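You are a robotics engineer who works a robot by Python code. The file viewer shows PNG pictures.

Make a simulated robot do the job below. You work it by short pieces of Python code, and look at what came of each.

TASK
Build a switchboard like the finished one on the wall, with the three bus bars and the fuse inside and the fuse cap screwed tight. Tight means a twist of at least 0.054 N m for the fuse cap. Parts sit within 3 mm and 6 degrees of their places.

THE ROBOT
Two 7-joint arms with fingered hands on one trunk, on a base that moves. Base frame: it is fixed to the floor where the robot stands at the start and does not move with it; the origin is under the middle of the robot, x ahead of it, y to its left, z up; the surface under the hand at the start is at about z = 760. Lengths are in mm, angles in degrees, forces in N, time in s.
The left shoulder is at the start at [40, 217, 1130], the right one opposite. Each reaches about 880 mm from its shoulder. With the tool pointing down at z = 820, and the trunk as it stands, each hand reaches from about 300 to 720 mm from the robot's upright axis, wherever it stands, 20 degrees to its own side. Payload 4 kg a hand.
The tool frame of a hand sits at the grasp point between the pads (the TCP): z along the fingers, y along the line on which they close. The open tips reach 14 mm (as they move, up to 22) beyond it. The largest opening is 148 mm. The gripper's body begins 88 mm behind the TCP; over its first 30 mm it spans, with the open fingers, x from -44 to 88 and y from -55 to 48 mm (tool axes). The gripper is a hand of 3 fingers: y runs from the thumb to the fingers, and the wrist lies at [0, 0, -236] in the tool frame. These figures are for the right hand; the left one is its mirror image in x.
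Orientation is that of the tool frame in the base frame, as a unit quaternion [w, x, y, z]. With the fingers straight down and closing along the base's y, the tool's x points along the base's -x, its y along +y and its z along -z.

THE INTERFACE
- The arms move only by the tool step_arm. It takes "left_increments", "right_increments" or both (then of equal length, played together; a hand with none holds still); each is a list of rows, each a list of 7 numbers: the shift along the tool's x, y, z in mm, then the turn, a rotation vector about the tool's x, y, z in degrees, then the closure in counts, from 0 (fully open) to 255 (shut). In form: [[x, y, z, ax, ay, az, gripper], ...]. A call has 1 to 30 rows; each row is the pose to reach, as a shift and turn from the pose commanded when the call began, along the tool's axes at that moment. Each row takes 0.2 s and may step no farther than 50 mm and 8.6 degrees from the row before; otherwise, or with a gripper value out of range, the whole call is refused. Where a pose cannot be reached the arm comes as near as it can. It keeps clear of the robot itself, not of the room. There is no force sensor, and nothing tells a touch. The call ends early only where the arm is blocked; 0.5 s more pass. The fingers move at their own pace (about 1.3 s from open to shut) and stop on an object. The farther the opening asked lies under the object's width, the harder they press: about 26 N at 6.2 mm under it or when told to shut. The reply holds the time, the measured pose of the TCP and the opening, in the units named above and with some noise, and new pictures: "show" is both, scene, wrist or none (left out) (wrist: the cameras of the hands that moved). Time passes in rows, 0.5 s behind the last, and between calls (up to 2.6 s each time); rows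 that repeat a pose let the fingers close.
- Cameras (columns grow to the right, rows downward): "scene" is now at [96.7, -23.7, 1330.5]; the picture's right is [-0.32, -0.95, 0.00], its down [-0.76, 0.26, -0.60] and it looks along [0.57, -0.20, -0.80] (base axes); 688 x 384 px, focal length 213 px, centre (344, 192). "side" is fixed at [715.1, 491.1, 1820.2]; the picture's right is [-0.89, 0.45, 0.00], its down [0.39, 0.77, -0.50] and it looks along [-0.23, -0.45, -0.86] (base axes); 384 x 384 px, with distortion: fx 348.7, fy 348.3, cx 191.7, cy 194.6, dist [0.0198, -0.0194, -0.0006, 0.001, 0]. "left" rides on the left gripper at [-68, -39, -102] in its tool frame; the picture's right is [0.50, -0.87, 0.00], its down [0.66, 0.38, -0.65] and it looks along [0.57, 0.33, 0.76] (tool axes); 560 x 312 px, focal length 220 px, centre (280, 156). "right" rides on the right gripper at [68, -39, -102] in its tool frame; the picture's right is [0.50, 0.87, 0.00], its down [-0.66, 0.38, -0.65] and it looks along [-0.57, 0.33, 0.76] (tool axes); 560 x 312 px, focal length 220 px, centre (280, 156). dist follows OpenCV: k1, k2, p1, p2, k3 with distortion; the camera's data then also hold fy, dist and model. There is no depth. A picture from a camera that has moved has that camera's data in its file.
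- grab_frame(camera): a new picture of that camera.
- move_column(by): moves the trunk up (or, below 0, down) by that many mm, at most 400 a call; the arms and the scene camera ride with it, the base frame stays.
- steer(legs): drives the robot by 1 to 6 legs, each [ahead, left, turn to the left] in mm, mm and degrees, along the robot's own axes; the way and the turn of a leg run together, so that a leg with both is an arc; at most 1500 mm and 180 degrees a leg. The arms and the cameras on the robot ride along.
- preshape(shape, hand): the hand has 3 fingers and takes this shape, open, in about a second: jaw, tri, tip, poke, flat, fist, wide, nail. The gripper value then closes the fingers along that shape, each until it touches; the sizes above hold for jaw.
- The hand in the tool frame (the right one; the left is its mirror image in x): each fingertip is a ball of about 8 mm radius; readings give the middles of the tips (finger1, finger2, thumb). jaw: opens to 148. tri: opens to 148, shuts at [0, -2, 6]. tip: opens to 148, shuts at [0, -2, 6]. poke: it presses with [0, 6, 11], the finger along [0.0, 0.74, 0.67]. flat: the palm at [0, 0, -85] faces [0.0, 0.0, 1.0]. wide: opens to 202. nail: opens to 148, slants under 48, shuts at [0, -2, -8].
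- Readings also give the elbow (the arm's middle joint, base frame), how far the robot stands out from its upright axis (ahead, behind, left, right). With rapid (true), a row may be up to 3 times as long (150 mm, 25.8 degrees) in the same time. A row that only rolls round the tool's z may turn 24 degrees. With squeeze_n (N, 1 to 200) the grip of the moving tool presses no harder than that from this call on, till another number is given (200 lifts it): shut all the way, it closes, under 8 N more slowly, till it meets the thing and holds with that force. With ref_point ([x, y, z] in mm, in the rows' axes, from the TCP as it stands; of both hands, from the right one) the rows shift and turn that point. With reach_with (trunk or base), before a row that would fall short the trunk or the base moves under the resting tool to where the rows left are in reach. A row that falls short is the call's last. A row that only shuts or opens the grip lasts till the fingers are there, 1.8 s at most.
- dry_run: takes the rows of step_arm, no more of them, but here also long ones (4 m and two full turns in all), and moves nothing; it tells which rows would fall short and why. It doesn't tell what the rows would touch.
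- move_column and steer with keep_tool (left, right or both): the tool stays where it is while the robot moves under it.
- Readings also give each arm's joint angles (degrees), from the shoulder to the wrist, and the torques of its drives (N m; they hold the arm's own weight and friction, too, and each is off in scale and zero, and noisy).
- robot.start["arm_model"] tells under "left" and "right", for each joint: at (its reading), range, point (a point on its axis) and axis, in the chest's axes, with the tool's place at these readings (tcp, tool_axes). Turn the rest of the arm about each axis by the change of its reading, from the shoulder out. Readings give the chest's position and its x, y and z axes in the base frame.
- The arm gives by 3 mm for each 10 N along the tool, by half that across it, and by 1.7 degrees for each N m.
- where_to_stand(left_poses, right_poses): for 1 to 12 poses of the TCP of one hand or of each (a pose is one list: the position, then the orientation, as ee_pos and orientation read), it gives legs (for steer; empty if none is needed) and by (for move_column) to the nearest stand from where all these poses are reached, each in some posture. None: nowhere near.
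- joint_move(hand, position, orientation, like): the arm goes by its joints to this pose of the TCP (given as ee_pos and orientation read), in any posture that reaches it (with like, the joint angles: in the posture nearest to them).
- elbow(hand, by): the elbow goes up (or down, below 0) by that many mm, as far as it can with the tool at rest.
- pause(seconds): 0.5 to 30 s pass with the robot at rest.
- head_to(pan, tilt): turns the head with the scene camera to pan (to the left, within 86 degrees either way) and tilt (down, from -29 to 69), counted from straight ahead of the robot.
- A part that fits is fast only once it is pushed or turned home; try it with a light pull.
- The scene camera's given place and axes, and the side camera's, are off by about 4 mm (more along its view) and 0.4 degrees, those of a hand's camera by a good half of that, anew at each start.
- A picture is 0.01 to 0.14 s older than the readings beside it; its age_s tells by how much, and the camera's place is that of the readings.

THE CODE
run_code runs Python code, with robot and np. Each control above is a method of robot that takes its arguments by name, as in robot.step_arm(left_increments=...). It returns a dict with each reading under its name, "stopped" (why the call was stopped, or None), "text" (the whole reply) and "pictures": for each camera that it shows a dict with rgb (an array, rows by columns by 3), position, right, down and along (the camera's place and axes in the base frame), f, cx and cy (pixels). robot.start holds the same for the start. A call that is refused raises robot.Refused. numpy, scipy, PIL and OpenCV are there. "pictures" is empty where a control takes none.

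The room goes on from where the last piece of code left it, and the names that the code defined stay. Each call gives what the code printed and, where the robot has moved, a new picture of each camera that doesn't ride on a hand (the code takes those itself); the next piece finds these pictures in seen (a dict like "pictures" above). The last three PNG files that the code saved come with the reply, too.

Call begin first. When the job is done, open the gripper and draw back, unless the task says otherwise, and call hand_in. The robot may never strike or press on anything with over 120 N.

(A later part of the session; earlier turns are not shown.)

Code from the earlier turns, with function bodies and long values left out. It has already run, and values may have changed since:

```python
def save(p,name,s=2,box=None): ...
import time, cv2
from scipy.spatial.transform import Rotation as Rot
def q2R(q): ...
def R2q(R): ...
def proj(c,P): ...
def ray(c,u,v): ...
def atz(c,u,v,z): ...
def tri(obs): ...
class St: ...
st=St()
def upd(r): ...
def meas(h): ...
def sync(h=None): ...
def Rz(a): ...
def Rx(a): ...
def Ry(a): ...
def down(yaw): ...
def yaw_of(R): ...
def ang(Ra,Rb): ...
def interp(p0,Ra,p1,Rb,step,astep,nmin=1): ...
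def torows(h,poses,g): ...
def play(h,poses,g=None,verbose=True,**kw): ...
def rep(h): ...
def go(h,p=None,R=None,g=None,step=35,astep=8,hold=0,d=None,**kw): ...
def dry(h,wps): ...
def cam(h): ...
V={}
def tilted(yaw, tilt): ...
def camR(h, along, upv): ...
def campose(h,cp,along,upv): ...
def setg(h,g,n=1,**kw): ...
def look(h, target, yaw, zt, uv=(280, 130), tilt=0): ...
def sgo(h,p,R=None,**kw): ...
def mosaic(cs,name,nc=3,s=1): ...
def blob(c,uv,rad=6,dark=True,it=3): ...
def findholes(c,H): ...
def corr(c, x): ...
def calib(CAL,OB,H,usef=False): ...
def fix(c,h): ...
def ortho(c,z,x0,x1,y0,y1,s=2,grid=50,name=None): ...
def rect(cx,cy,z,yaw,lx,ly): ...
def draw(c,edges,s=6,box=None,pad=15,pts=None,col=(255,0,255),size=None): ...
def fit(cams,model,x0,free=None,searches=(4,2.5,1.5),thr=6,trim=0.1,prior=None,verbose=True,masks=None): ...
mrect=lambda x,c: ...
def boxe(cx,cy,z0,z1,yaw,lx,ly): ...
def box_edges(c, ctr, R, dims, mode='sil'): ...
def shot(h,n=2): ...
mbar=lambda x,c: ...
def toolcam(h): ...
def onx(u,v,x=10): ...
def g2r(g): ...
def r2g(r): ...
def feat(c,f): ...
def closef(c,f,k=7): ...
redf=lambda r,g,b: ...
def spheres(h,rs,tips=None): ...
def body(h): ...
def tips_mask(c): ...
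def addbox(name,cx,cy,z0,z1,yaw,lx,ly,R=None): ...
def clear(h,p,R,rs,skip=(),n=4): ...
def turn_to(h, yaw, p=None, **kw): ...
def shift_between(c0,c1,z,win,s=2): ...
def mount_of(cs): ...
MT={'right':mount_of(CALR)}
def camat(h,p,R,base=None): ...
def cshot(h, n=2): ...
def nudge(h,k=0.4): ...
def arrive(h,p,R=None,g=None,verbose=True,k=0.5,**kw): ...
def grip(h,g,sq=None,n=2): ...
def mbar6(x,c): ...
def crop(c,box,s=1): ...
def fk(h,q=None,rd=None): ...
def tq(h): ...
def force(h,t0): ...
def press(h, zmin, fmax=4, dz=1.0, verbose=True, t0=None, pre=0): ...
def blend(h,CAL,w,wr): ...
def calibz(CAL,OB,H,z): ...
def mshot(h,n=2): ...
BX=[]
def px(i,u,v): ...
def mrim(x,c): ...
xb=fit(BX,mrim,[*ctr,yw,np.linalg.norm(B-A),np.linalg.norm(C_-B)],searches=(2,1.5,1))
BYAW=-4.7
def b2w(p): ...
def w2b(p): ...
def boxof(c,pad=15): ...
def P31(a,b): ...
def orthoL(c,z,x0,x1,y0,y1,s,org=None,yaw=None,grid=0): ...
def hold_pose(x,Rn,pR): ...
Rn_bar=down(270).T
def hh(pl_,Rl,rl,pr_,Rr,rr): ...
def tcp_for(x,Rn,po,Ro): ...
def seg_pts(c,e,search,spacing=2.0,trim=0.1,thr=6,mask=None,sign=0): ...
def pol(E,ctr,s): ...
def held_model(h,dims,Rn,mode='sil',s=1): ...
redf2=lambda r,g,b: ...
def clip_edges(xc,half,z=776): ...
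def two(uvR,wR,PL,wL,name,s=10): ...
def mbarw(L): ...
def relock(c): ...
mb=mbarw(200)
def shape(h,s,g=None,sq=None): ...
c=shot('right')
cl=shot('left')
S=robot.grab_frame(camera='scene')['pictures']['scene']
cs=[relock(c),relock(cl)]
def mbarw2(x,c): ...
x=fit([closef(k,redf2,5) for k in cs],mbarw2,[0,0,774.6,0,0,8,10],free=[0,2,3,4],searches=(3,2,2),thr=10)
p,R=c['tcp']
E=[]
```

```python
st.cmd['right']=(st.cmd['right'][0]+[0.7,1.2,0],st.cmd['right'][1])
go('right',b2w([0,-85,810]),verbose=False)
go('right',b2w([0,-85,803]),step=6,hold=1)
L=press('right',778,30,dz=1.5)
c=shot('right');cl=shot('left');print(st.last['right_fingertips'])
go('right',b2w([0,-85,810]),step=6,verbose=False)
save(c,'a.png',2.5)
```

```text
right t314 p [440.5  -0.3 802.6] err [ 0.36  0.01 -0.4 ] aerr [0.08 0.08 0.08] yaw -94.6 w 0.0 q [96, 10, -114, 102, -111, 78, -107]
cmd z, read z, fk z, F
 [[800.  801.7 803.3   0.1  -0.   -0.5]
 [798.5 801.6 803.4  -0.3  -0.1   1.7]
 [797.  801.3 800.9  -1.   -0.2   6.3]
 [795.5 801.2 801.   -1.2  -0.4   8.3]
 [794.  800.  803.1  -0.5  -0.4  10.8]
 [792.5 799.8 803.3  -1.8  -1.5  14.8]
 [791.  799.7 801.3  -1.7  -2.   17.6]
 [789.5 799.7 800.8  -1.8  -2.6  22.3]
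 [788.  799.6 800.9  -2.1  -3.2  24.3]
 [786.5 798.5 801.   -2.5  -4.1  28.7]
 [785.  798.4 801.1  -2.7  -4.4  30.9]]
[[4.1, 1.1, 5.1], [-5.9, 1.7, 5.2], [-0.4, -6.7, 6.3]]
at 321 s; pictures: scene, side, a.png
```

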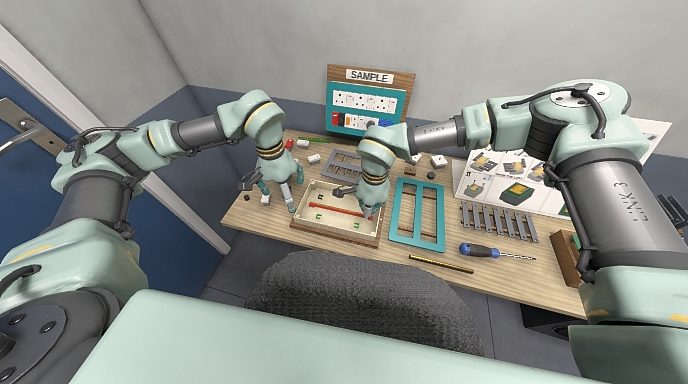

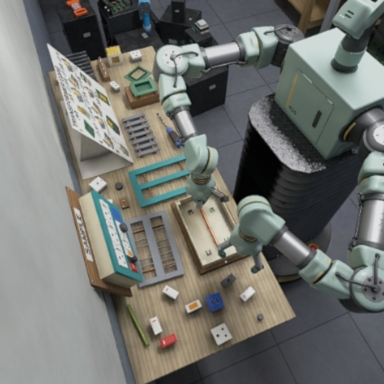

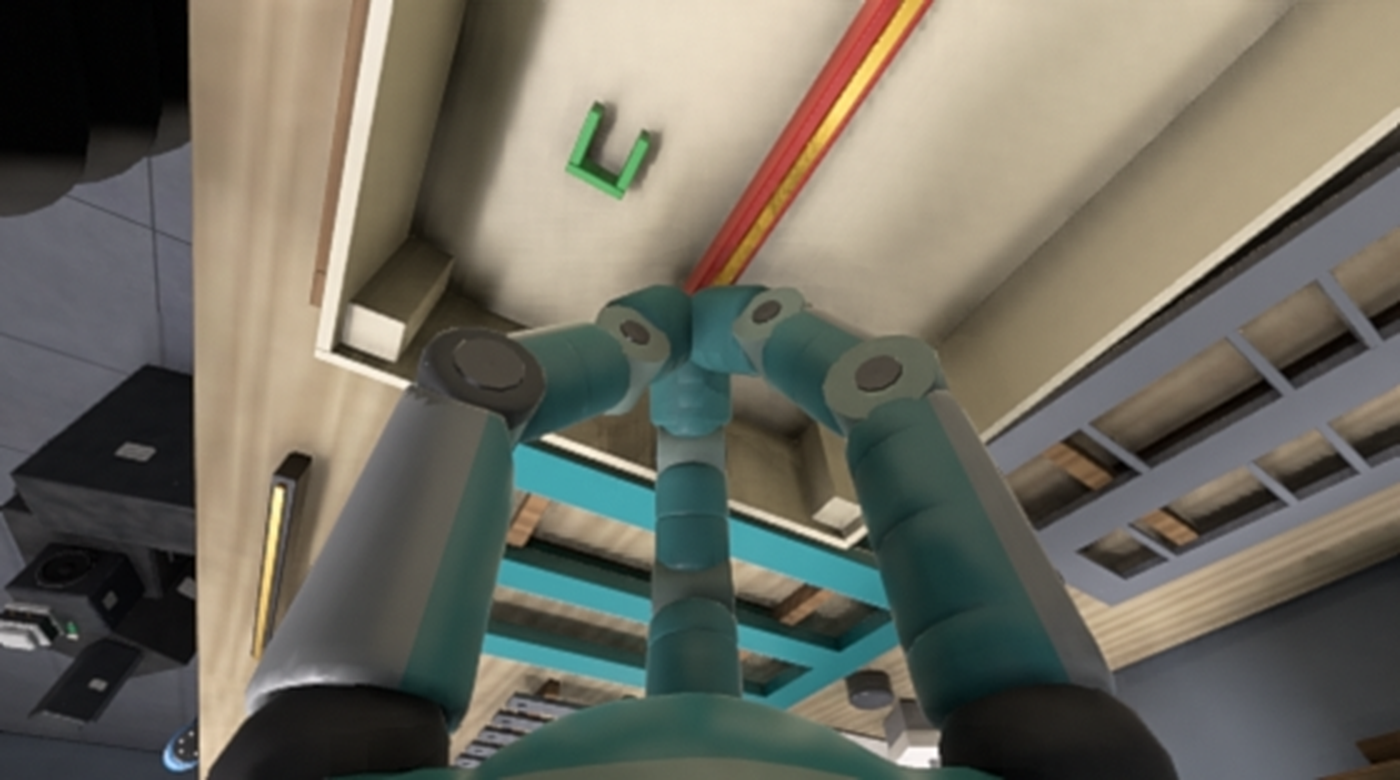

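```python
go('right',b2w([0,-85,850]),verbose=False)
go('right',[345,-200,850],verbose=False)
grip('right',r2g(40))
arrive('right',[340,-200,830])
c=cshot('right');save(c,'a.png',2.8);V['bb1']=c
```

```text
right grip 144.72972972972974 w 63.3 tips [[34.5, 19.5, 5.5], [-33.4, 19.9, 6.0], [-0.1, -40.8, 6.5]]
right t327 p [ 341.4 -200.6  829.8] err [ 1.4 -0.6 -0.2] aerr [ 0.08 -0.08  0.08] yaw -94.6 w 63.5 q [105, 44, -124, 138, -123, 78, -105]
at 327 s; pictures: scene, side, a.png
```

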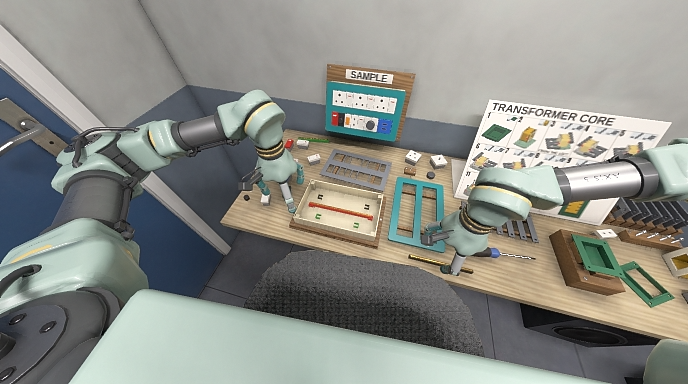

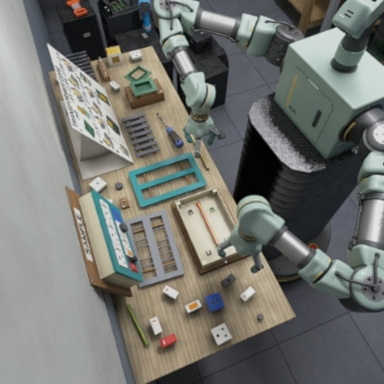

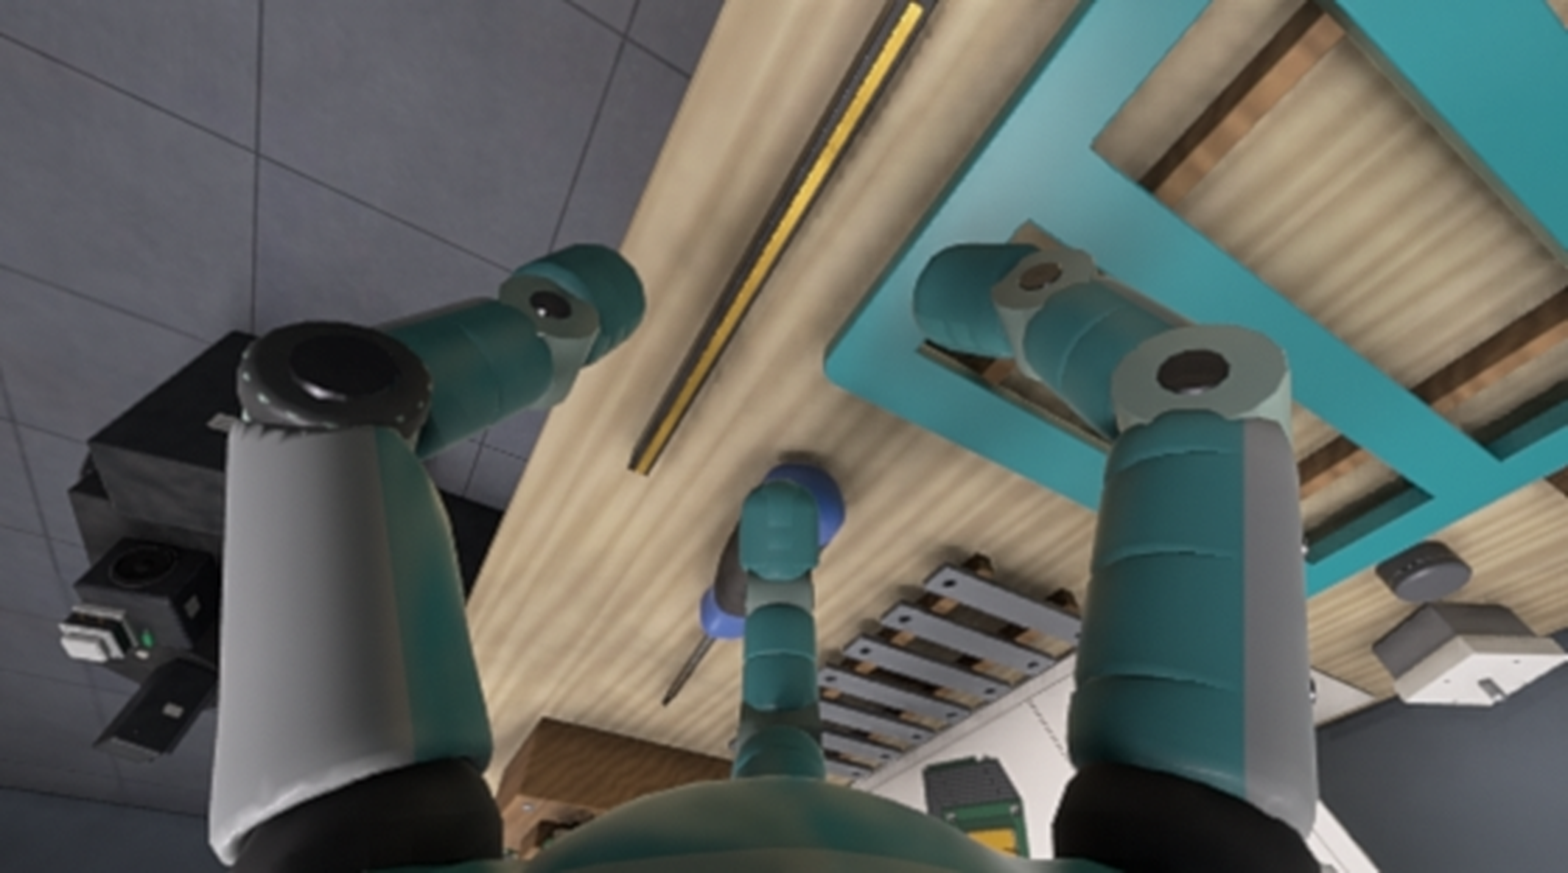

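```python
def opened(c,f,k=7):
    d=feat(c,f);d['rgb']=cv2.morphologyEx(d['rgb'],cv2.MORPH_CLOSE,cv2.getStructuringElement(cv2.MORPH_ELLIPSE,(k,k)));return d
darkf=lambda r,g,b:255-b*1.3
mbarp=lambda x,c:pol(box_edges(c,[x[0],x[1],760+x[5]/2],Rz(x[2]),[x[3],x[4],x[5]]),[x[0],x[1],765],1)
A=atz(c,638/2.8,472/2.8,770);B=atz(c,915/2.8,3/2.8,771);print(A,B)
x=fit([closef(c,darkf,3)],mbarp,[(A[0]+B[0])/2,A[1]+82,-4.7,8,164,10],free=[0,1,2],searches=(4,3,2))
draw(c,mbarp(x,c),5,box=(200,0,400,200),pts=fit.pts[0]).save('a.png')
BB=x
grip('right',255)
go('right',[x[0],x[1],797],step=10,hold=1)
L=press('right',780,4)
go('right',[x[0],x[1],800],step=10)
```

```text
[ 325.66 -291.98  770.  ] [ 339.12 -129.64  771.  ]
fit [ 332.72 -210.69   -4.81    8.    164.     10.  ] n 198 mad 0.08 inl 1.00
right grip 255 w 0.2 tips [[5.8, 3.8, 6.9], [-6.2, 4.3, 6.4], [0.0, -5.5, 6.2]]
right t331 p [ 332.4 -211.4  796.8] err [-0.32 -0.71 -0.2 ] aerr [0.08 0.08 0.08] yaw -94.6 w 0.2 q [100, 45, -127, 137, -129, 77, -103]
cmd z, read z, fk z, F
 [[795.  794.  796.8  -0.    0.   -1.1]
 [794.  793.9 796.8   0.4   0.4  -1.9]
 [793.  792.7 795.7   0.    0.1  -0.3]
 [792.  792.2 794.2  -0.   -0.1  -0. ]
 [791.  792.1 794.3   0.    0.    1.2]
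 [790.  791.9 794.3  -0.1  -0.1   3.4]
 [789.  791.9 793.8   0.2  -0.2   3. ]
 [788.  790.7 793.4  -0.2  -0.2   6. ]]
right t336 p [ 333.9 -210.4  797.8] err [ 1.18  0.29 -2.2 ] aerr [0.08 0.08 0.08] yaw -94.6 w 0.2 q [101, 45, -126, 138, -129, 77, -103]
at 336 s; pictures: scene, side, a.png
```

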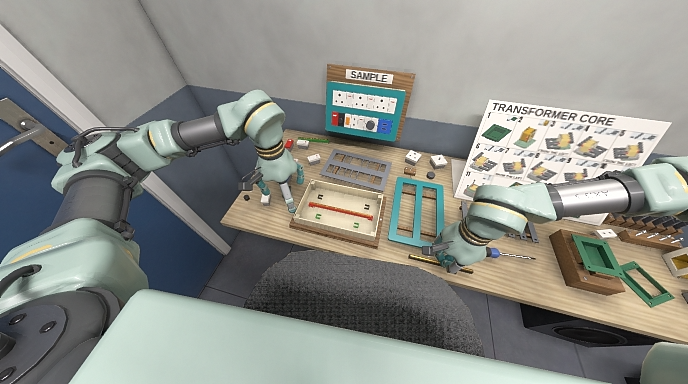

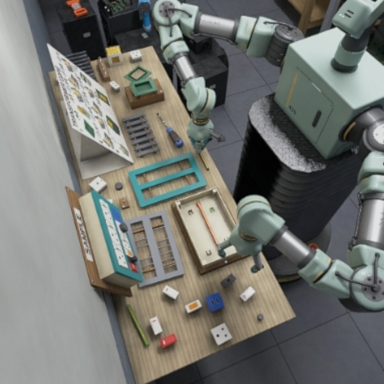

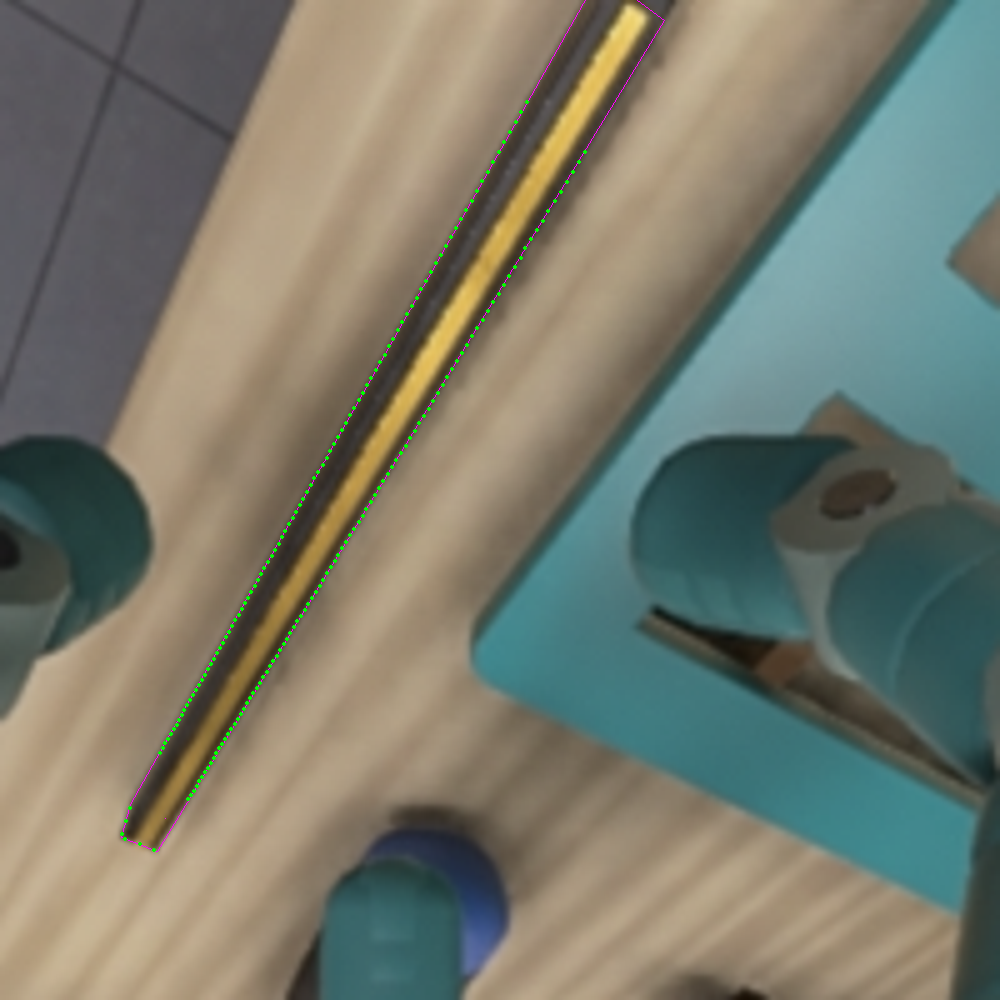

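```python
go('right',[340,-322,803],verbose=False)
go('right',[340,-322,783],step=8,hold=1)
L=press('right',768,4);print(st.last['right_fingertips'])
go('right',[340,-322,810],step=10,verbose=False)
grip('right',r2g(40))
arrive('right',[352,-235,815])
c2=cshot('right')
x=fit([closef(k,darkf,3) for k in(V['bb1'],c2)],mbarp,[BB[0],BB[1]+3,BB[2],8,164,13],free=[0,1,2,3,5],searches=(4,3,2))
draw(c2,mbarp(x,c2),6,box=(200,0,400,200),pts=fit.pts[1]).save('a.png')
cb=V['bb1'];draw(cb,mbarp(x,cb),6,box=(200,0,400,200),pts=fit.pts[0]).save('b.png')
```

```text
right t338 p [ 340.  -322.7  781.4] err [ 0.  -0.7 -1.6] aerr [ 0.01  0.16 -0.08] yaw -94.8 w 0.2 q [100, 67, -126, 132, -128, 80, -131]
cmd z, read z, fk z, F
 [[781.  779.9 781.6   0.4   0.7  -0.7]
 [780.  779.2 780.5  -0.1   0.3   1.4]
 [779.  779.  780.5   0.5   0.5  -0.2]
 [778.  777.2 779.5  -0.1   0.2   1.1]
 [777.  776.7 777.9  -0.2   0.1   1.6]
 [776.  776.1 777.2   0.1   0.2   1. ]
 [775.  776.1 777.2  -0.7   0.2   4.2]]
[[4.4, 3.5, 6.2], [-5.7, 4.1, 5.8], [0.4, -4.1, 7.1]]
right grip 144.72972972972974 w 62.6 tips [[34.6, 20.0, 5.8], [-34.3, 20.5, 6.7], [0.3, -40.1, 5.7]]
right t346 p [ 352.9 -234.9  814.4] err [ 0.9  0.1 -0.6] aerr [ 0.08 -0.08 -0.08] yaw -94.8 w 62.7 q [99, 52, -118, 135, -126, 85, -116]
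fit [ 334.03 -230.33   -4.94   11.34  164.    -10.58] n 367 mad 0.15 inl 0.74
at 346 s; pictures: scene, side, a.png, b.png
```

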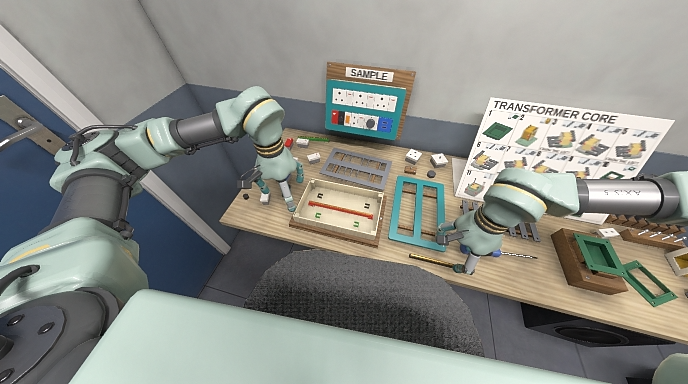

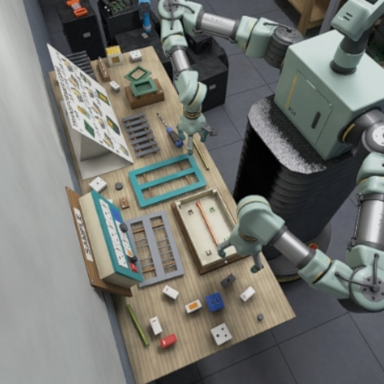

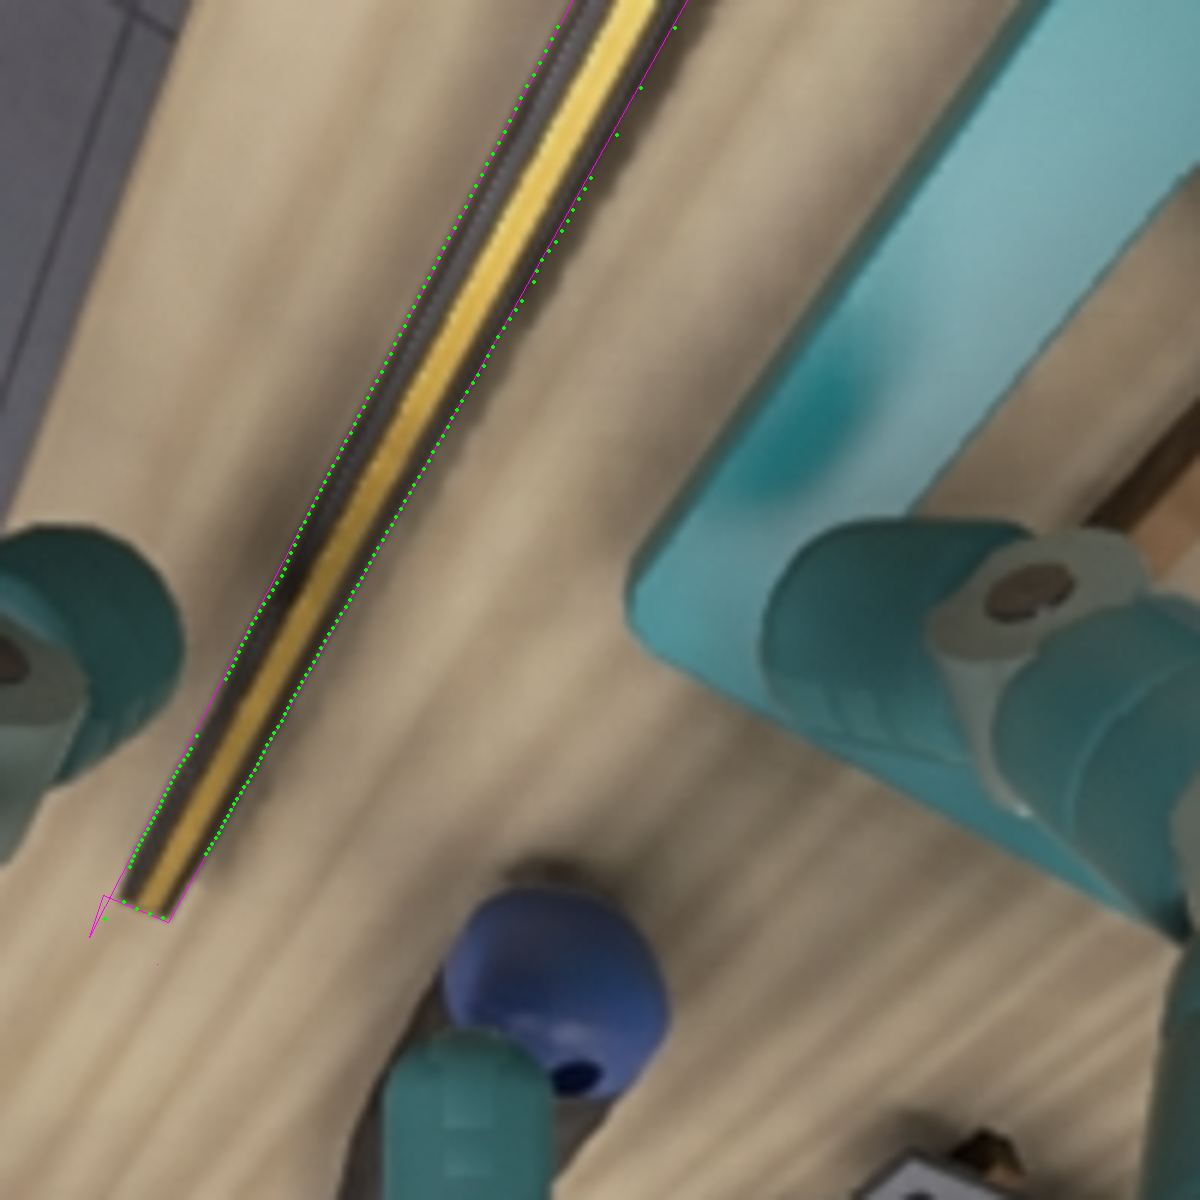

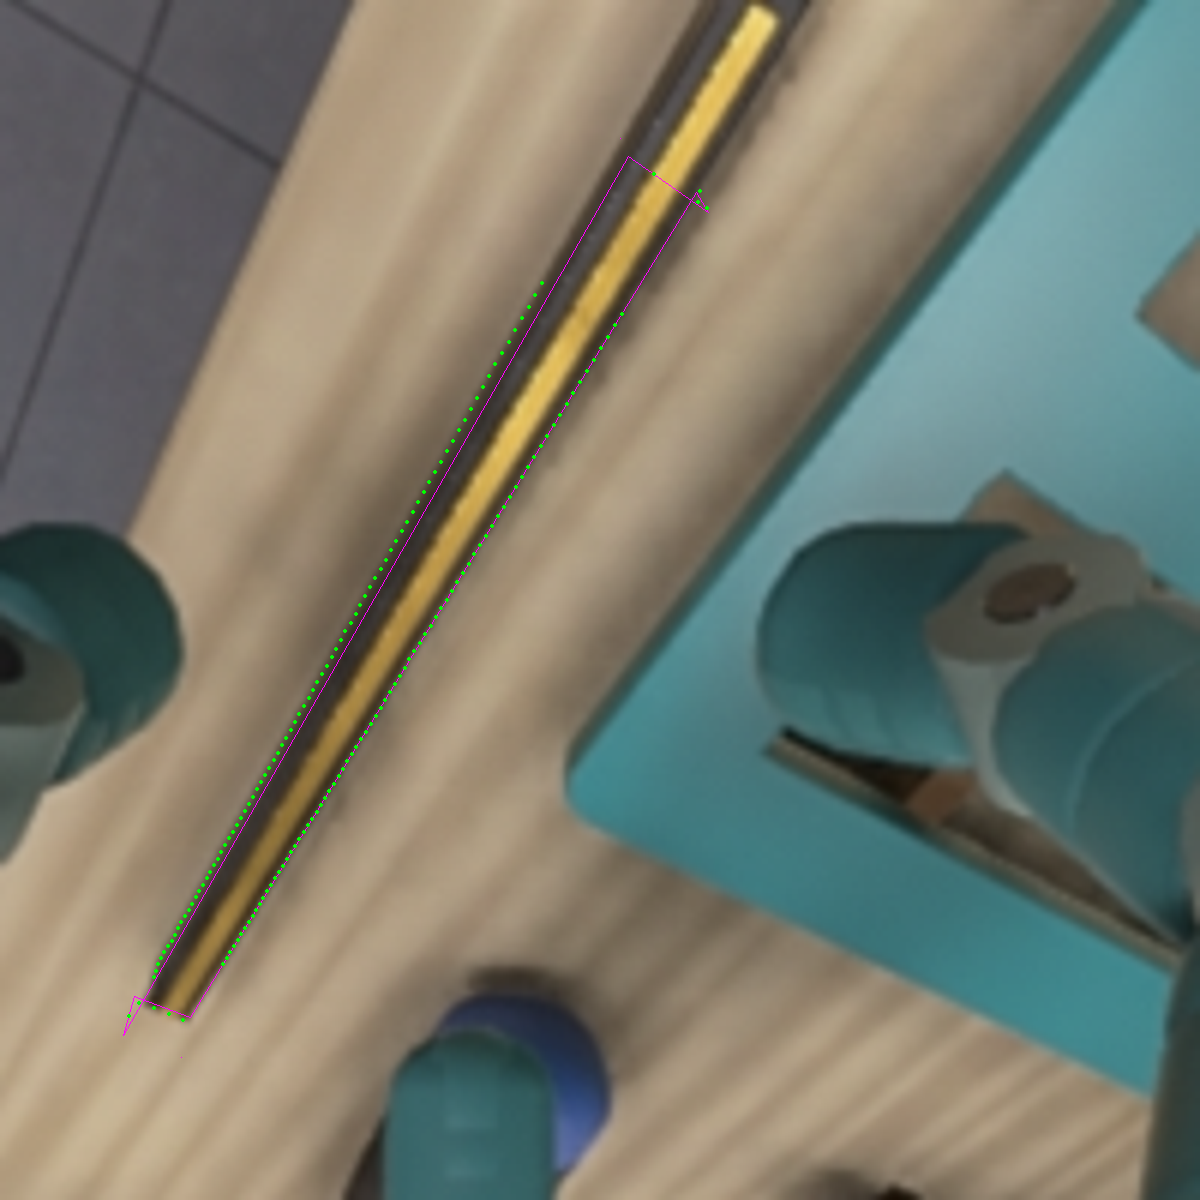

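```python
c=V['box1']
def rawfix(c,h): 
    d=dict(c);d.update(c['raw']);d['fixed']=False;d.pop('_f',None);return fix(d,h)
for k in('box1','box2','grid1','r1','r2'):
    V[k]=rawfix(V[k],'right');c=V[k]
    t,M=MT['right'];Rr=np.stack([c['raw'][n] for n in('right','down','along')],1)@M.T
    c['tcp']=(c['raw']['position']-Rr@t,Rr);c['tips']=np.array([[71,41,6],[-71,41,6],[0,-82,6.]]);c['mask']=tips_mask(c)
print(tri([(V['r1'],610/2.8,214/2.8),(V['r2'],549/2.8,62/2.8)]),tri([(V['r1'],933/2.8,241/2.8),(V['r2'],988/2.8,104/2.8)]))
print(tri([(V['box1'],606/2.8,66/2.8),(V['bb1'],1092/2.8,147/2.8)]))
G=[tri([(V['grid1'],609/2.8,126/2.8),(V['box2'],440/2.8,279/2.8),(V['r1'],1160/2.8,86/2.8)]),tri([(V['grid1'],1015/2.8,442/2.8),(V['box2'],850/2.8,519/2.8)]),tri([(V['grid1'],457/2.8,384/2.8),(V['r1'],988/2.8,435/2.8),(V['r2'],1039/2.8,385/2.8)]),tri([(V['grid1'],830/2.8,577/2.8),(V['r1'],1437/2.8,495/2.8)])]
for g in G: print(g)
mosaic([ortho(V['r1'],780,560,760,-260,-40,3,grid=20),ortho(BX[0],780,350,550,-260,-40,3,grid=20)],'a.png',2)
```

```text
(array([ 586.92, -218.99,  777.  ]), [[0.3, -0.1], [-0.4, 0.1]]) (array([ 596.  , -107.62,  778.58]), [[0.3, 0.1], [-0.4, -0.1]])
(array([ 416.94, -118.91,  715.42]), [[-17.5, -3.5], [8.9, -25.6]])
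(array([549.41, -44.04, 770.58]), [[0.8, -0.4], [-0.4, 0.9], [-0.8, -0.3]])
(array([591.03, 187.55, 766.06]), [[-0.2, -0.3], [0.1, 0.3]])
(array([688.14, -67.97, 774.  ]), [[0.0, -0.1], [-0.1, 0.1], [0.1, 0.1]])
(array([725.53, 159.66, 774.68]), [[-0.0, 0.2], [-0.1, -0.2]])
at 346 s; pictures: a.png
```

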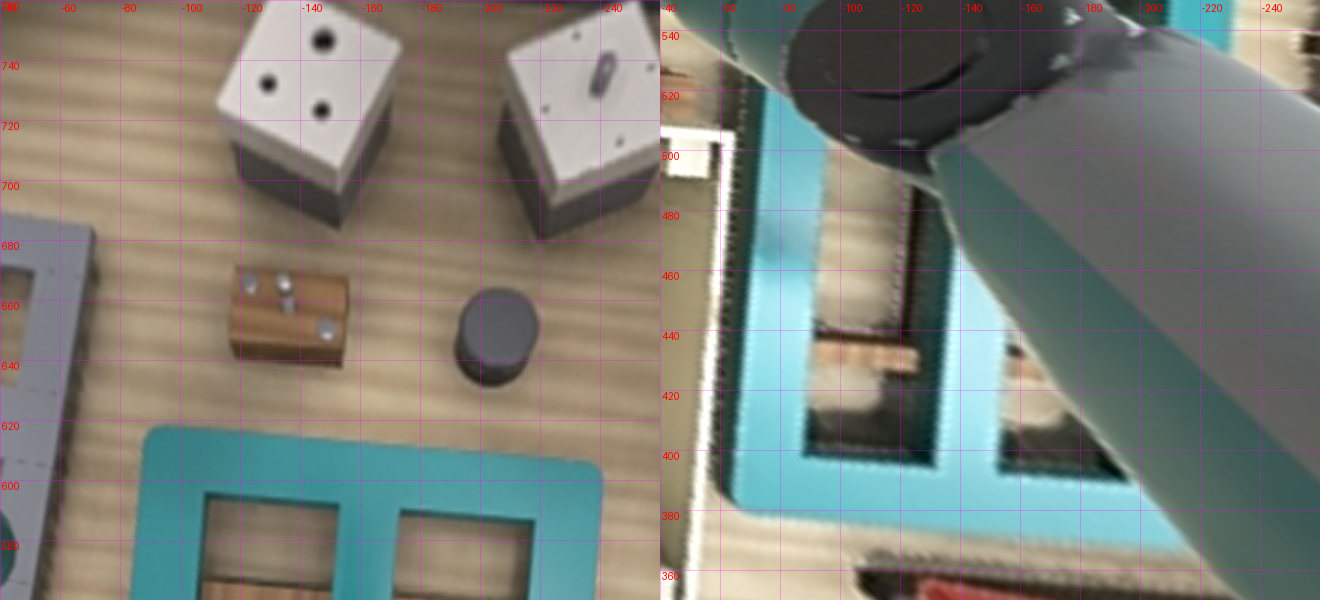

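```python
addbox('cover',492,-153,766,780,-4.7,242,153)
cs=[closef(k,darkf,3) for k in(V['bb1'],c2)]
x=fit(cs,mbarp,[BB[0],BB[1]+2,BB[2],8,164,12],free=[0,1,2],searches=(4,3,2))
yb=x[2];bc=np.array([x[0],x[1],765.]);Rg=down(yb+270)
pg=bc+Rg@np.array([0,4,0]);pg[2]=775;print(clear('right',pg,Rg,23))
go('right',[pg[0],pg[1],815],Rg,g=r2g(23),hold=2,verbose=False)
arrive('right',[pg[0],pg[1],798],Rg)
c=cshot('right');x2=fit([closef(c,darkf,3)],mbarp,x,free=[0,1,2],searches=(4,3,2))
draw(c,mbarp(x2,c),2.5,box=(0,0,560,312),pts=fit.pts[0]).save('a.png')
if np.abs(x2-x).max()<3 and fit.n>100:
    pg[0]+=x2[0]-x[0]
    go('right',[pg[0],pg[1],780],step=8,hold=1,verbose=False)
    press('right',773,2.5)
    p=st.cmd['right'][0];go('right',p+[0,0,1.5],verbose=False)
    grip('right',255,4,n=4);c1=cshot('right')
    go('right',d=[0,0,16],step=6,hold=3,verbose=False);print(st.last['right_fingertips']);c2=cshot('right')
    mosaic([crop(k,(180,0,420,240)) for k in(c1,c2)],'b.png',2,3)
```

```text
fit [ 333.14 -209.99   -4.21    8.    164.     12.  ] n 388 mad 0.80 inl 0.45
[(4.5, 'cover'), (123.6, 'wallR'), (123.7, 'wallF'), (176.2, 'wallB')]
right t349 p [ 337.2 -209.8  797.7] err [ 0.07  0.48 -0.3 ] aerr [0.17 0.16 0.08] yaw -94.1 w 30.7 q [96, 48, -119, 137, -130, 84, -109]
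fit [ 334.25 -208.61   -4.99    8.    164.     12.  ] n 207 mad 0.31 inl 0.97
cmd z, read z, fk z, F
 [[778.  776.  780.    0.4  -0.2  -0.4]
 [777.  775.7 779.    0.1   0.2  -0.4]
 [776.  776.4 779.2   0.2   0.8  -0.5]
 [775.  775.9 778.3   0.4   0.7  -0.8]
 [774.  775.9 778.3  -0.    0.1   2.7]]
right grip 255 w 9.6 tips [[6.4, 5.0, 5.9], [-7.6, 5.5, 5.3], [0.6, -16.2, 6.3]]
[[6.1, 4.9, 5.5], [-7.6, 5.5, 5.3], [0.6, -16.2, 6.3]]
at 356 s; pictures: scene, side, a.png, b.png
```

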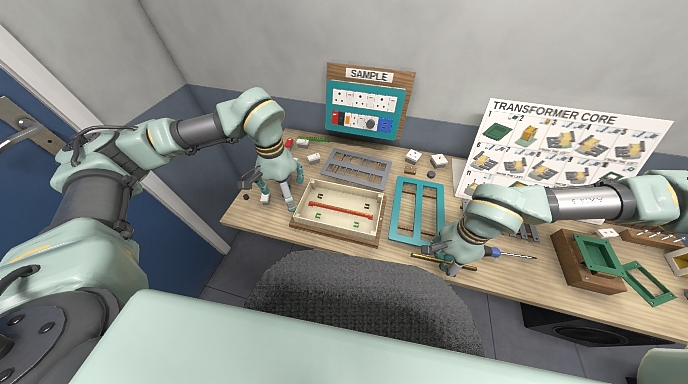

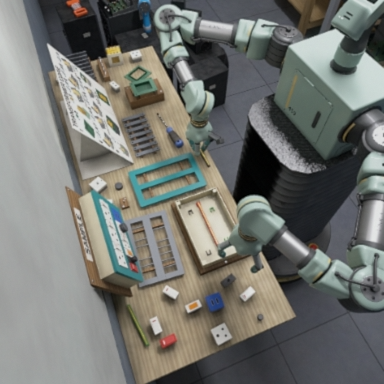

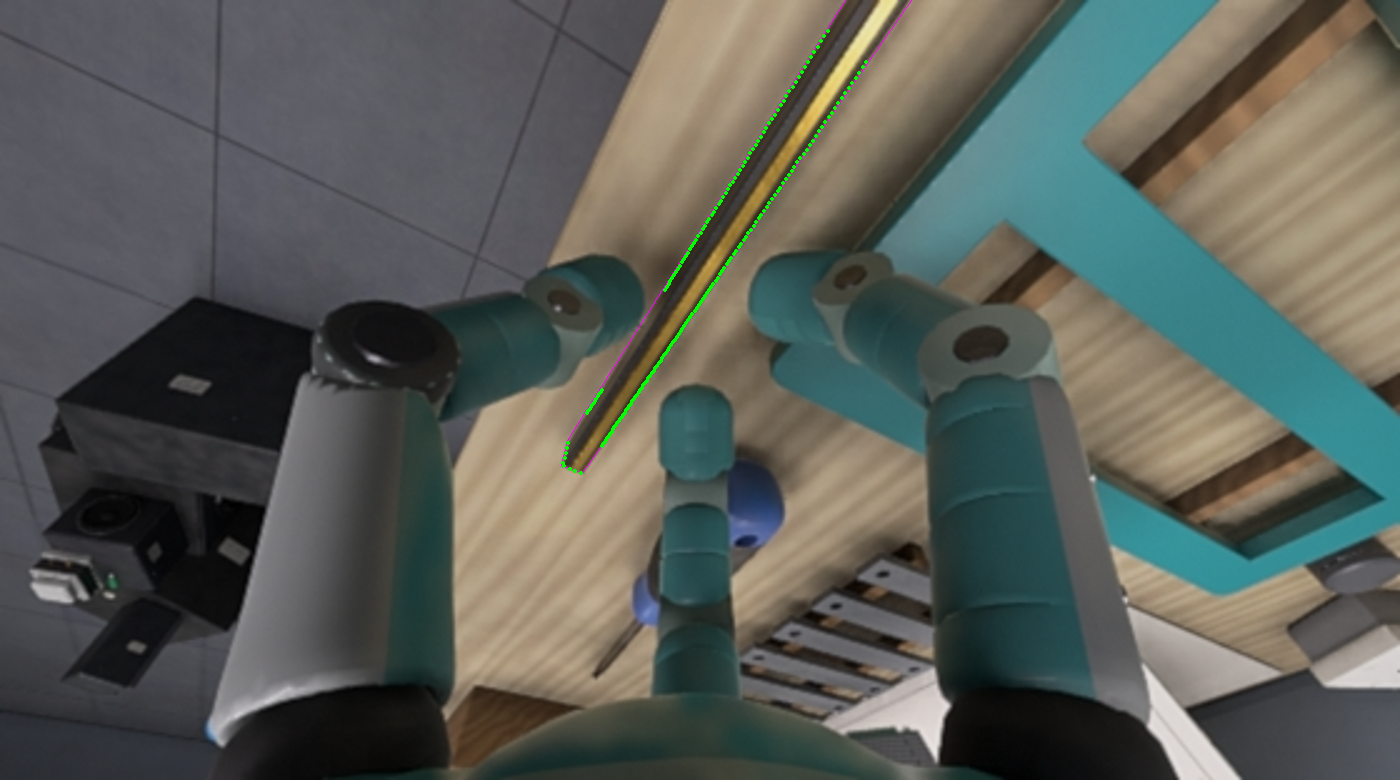

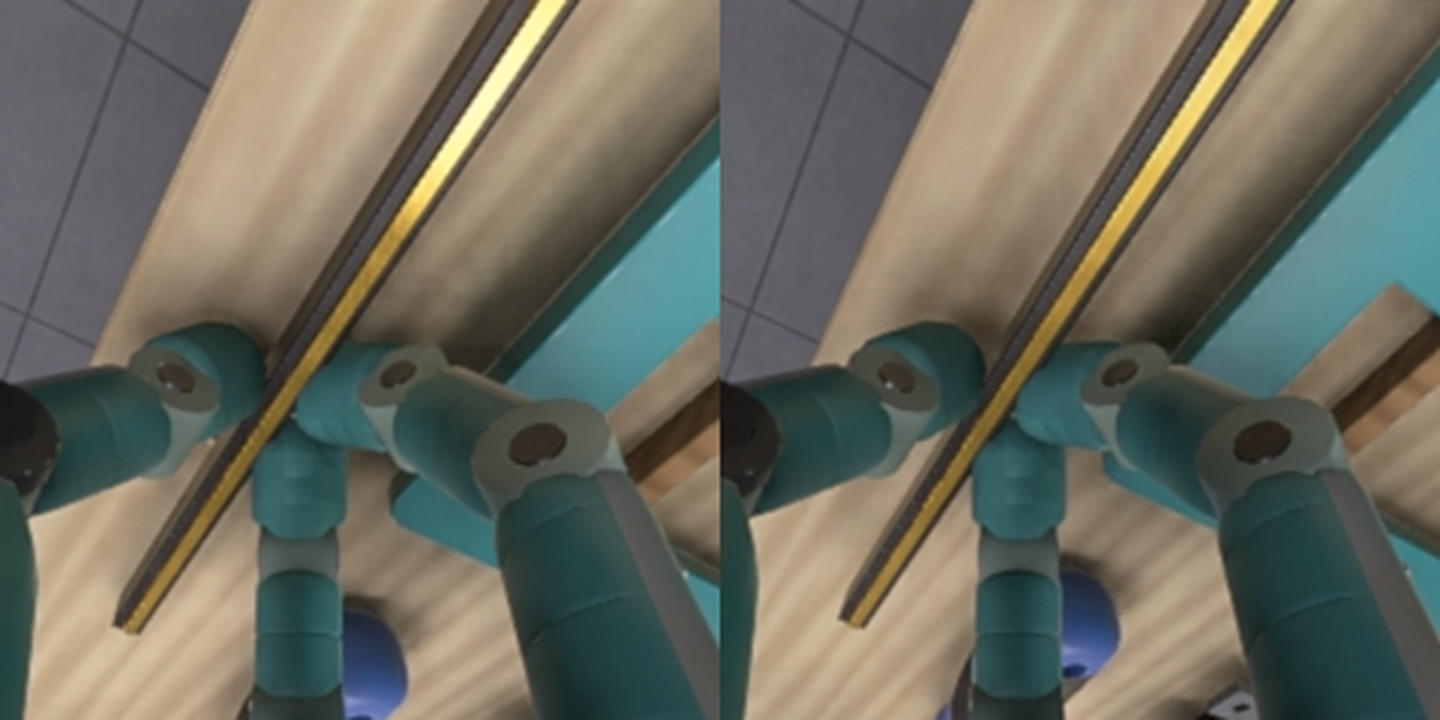

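```python
go('right',d=[0,0,60],step=15,verbose=False)
go('left',b2w([-15,160,880]),hold=1,verbose=False)
xh=np.array([0,-5.5,8.5,0,0,0.]);dims=[8,164,12]
pA,RA=tcp_for(xh,Rn_bar,b2w([36,0,825]),Rz(BYAW));print(hh(*st.cmd['left'],55,pA,RA,15))
go('right',pA+[0,0,25],RA,step=20,astep=3,verbose=False)
arrive('right',pA,RA,step=10)
def pair(h):
    a=relock(cshot(h));b=relock(mshot('left' if h=='right' else 'right'))
    dp,dy=a['lock'];p,R=a['tcp'];Rr=Rz(-dy)
    hp=(xb[:3]+Rr@(p-(xb[:3]+dp)),Rr@R)
    a['hold']=hp;b['hold']=hp;print('lock',a['lock'],b['lock']);return [a,b]
cs=pair('right')
def mheld(x,c):
    p,R=c['hold'];ctr=p+R@x[:3];return pol(box_edges(c,ctr,R@Rn_bar@Rot.from_rotvec(np.radians(x[3:6])).as_matrix(),x[6:9]),ctr,1)
x0=np.r_[xh,dims]
x=fit([closef(k,darkf,3) for k in cs],mheld,x0,free=range(6),searches=(6,4,3,2),thr=10,prior=[.3,.3,.3,.3,.5,.3,0,0,0])
draw(cs[0],mheld(x,cs[0]),5,box=(200,0,400,240),pts=fit.pts[0]).save('a.png')
uv=proj(cs[1],b2w([36,50,825])).astype(int)
draw(cs[1],mheld(x,cs[1]),9,box=(uv[0]-80,uv[1]-45,uv[0]+70,uv[1]+45),pts=fit.pts[1]).save('b.png')
```

```text
31.610602452046734
right t365 p [486.8  80.6 833.4] err [-1.66 -0.4  -0.1 ] aerr [-0.24  0.09  0.08] yaw -94.6 w 10.7 q [95, -2, -107, 80, -108, 89, -122]
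lock (array([ 1.36,  0.4 , -0.78]), np.float64(-0.182109634777051)) (array([ 0.82, -1.34,  0.05]), np.float64(0.055690313219294296))
fit [ -0.24  -4.95   8.36   0.03  -6.06   1.97   8.   164.    12.  ] n 250 mad 0.10 inl 0.93
at 365 s; pictures: scene, side, a.png, b.png
```

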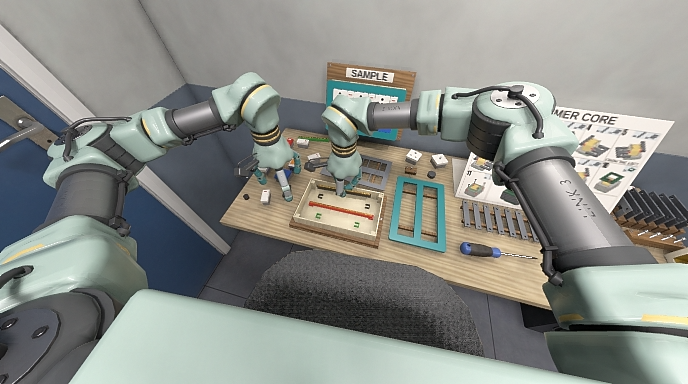

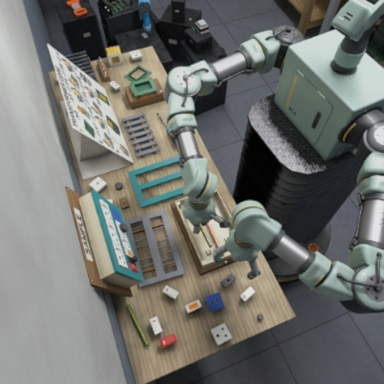

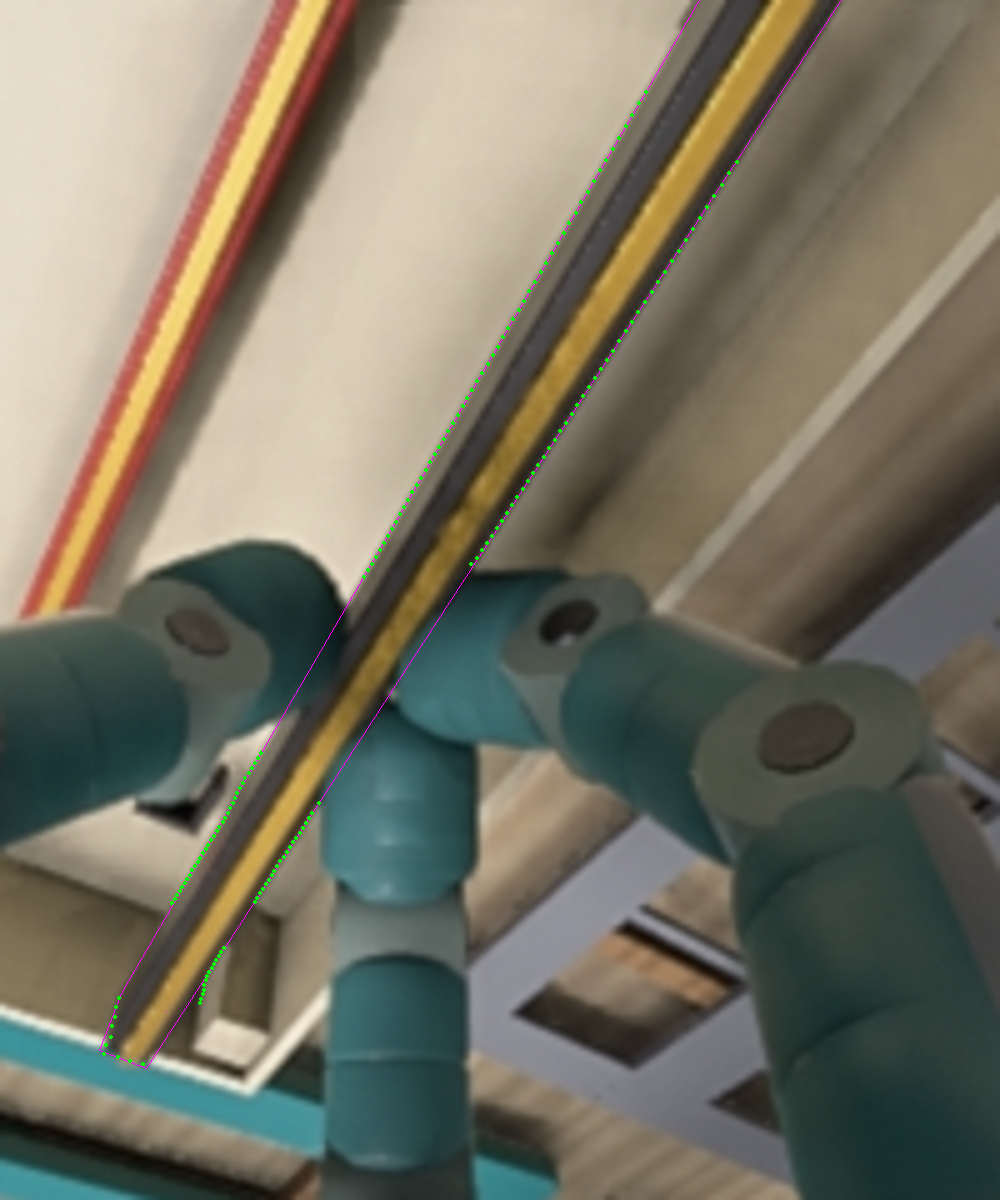

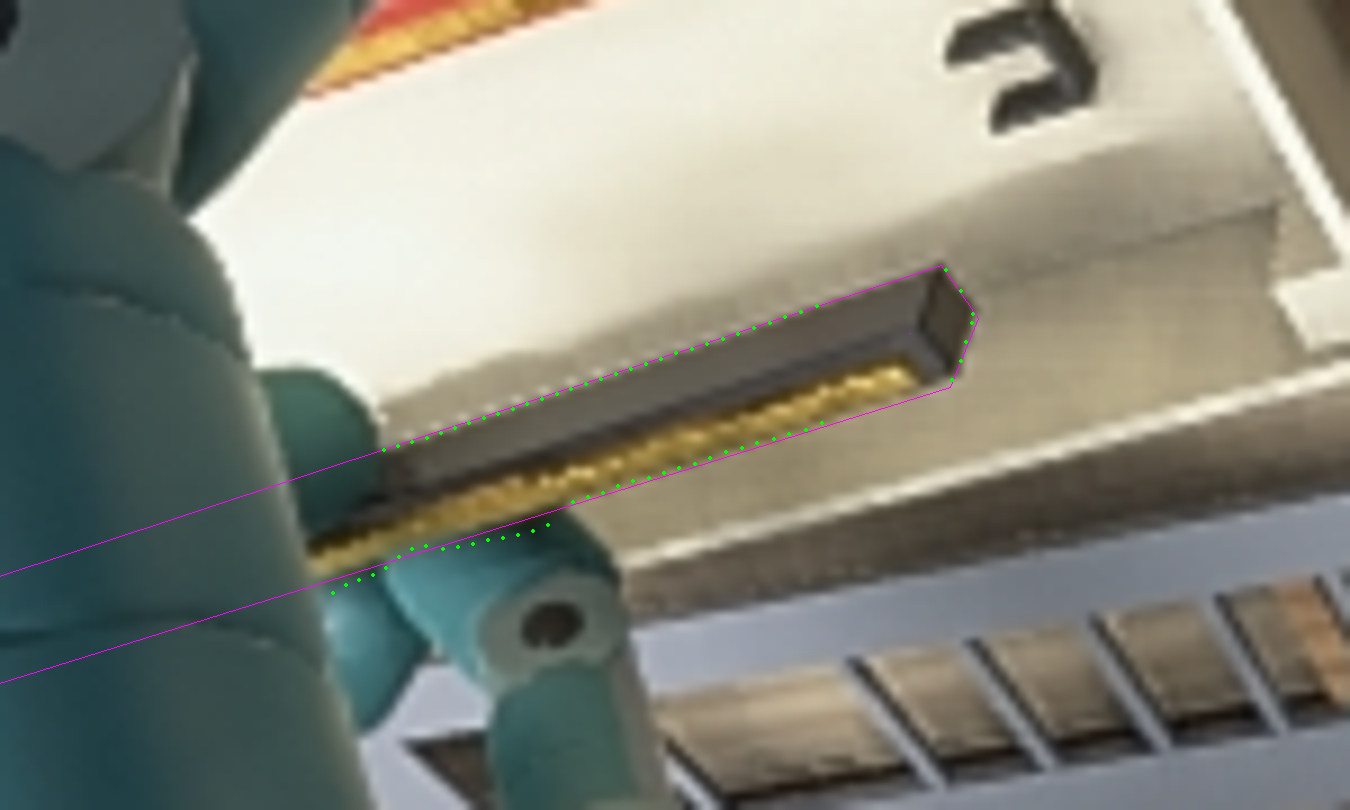

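```python
x0=np.r_[x[:3],0,0,x[5],8,164,10.5]
x=fit([closef(k,darkf,3) for k in cs],mheld,x0,free=range(6),searches=(3,2),thr=10,prior=[.1,.1,.1,.3,1,.3,0,0,0])
def adopt(h,c):
    # take over the hand's pose as the box rim shows it
    st.cmd[h]=(c['hold'][0].copy(),c['hold'][1].copy())
adopt('right',cs[0])
xh=x[:6].copy();xh[4]=0
pB,RB=tcp_for(xh,Rn_bar,b2w([36,0,784]),Rz(BYAW));print(clear('right',pB,RB,[9,9,16]),clear('right',pB-[0,0,10],RB,21))
go('right',pB,RB,step=8,hold=2)
cs=pair('right')
x2=fit([closef(k,darkf,3) for k in cs[:1]],mheld,x,free=[0,1,5],searches=(2,1.5),thr=10,prior=[.3,.3,.3,.3,1,.3,0,0,0])
print(w2b(hold_pose(x,Rn_bar,cs[0]['hold'])[0]))
CE=clip_edges(36,82.5,775)
def ends(cs,E,xc,half,name,s=12,w=30):
    ims=[]
    for c in cs:
        cand=[proj(c,b2w([xc,sg*(half-5),778])) for sg in(-1,1)]
        sg=-1 if c['hand']=='right' else 1
        uv=cand[(sg+1)//2].astype(int);ims.append(draw(c,E(c),s,box=(uv[0]-w,uv[1]-w,uv[0]+w,uv[1]+w)))
    mosaic(ims,name,2)
ends(cs,lambda c:mheld(x,c)+CE,36,82.5,'a.png')
```

```text
fit [ -0.34  -4.89   8.43  -0.4   -4.06   1.87   8.   164.    10.5 ] n 248 mad 0.07 inl 0.94
[(7.5, 'wallB'), (56.8, 'wallF'), (69.8, 'wallR'), (71.6, 'wallL')] [(-0.8, 'wallB'), (50.2, 'wallF'), (60.0, 'wallR'), (62.1, 'wallL')]
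right t367 p [488.7  80.9 792.5] err [ 0.83 -0.27  0.07] aerr [-0.05  0.35 -0.33] yaw -96.9 w 10.7 q [90, -2, -108, 78, -111, 85, -118]
lock (array([-0.36, -1.83, -0.43]), np.float64(0.026843478204866322)) (array([ 0.81, -1.38, -0.25]), np.float64(0.02626130958264472))
fit [ -0.16  -4.88   8.43  -0.4   -4.06   1.81   8.   164.    10.5 ] n 172 mad 0.18 inl 0.99
[ 36.21   1.83 784.43]
at 367 s; pictures: scene, side, a.png
```

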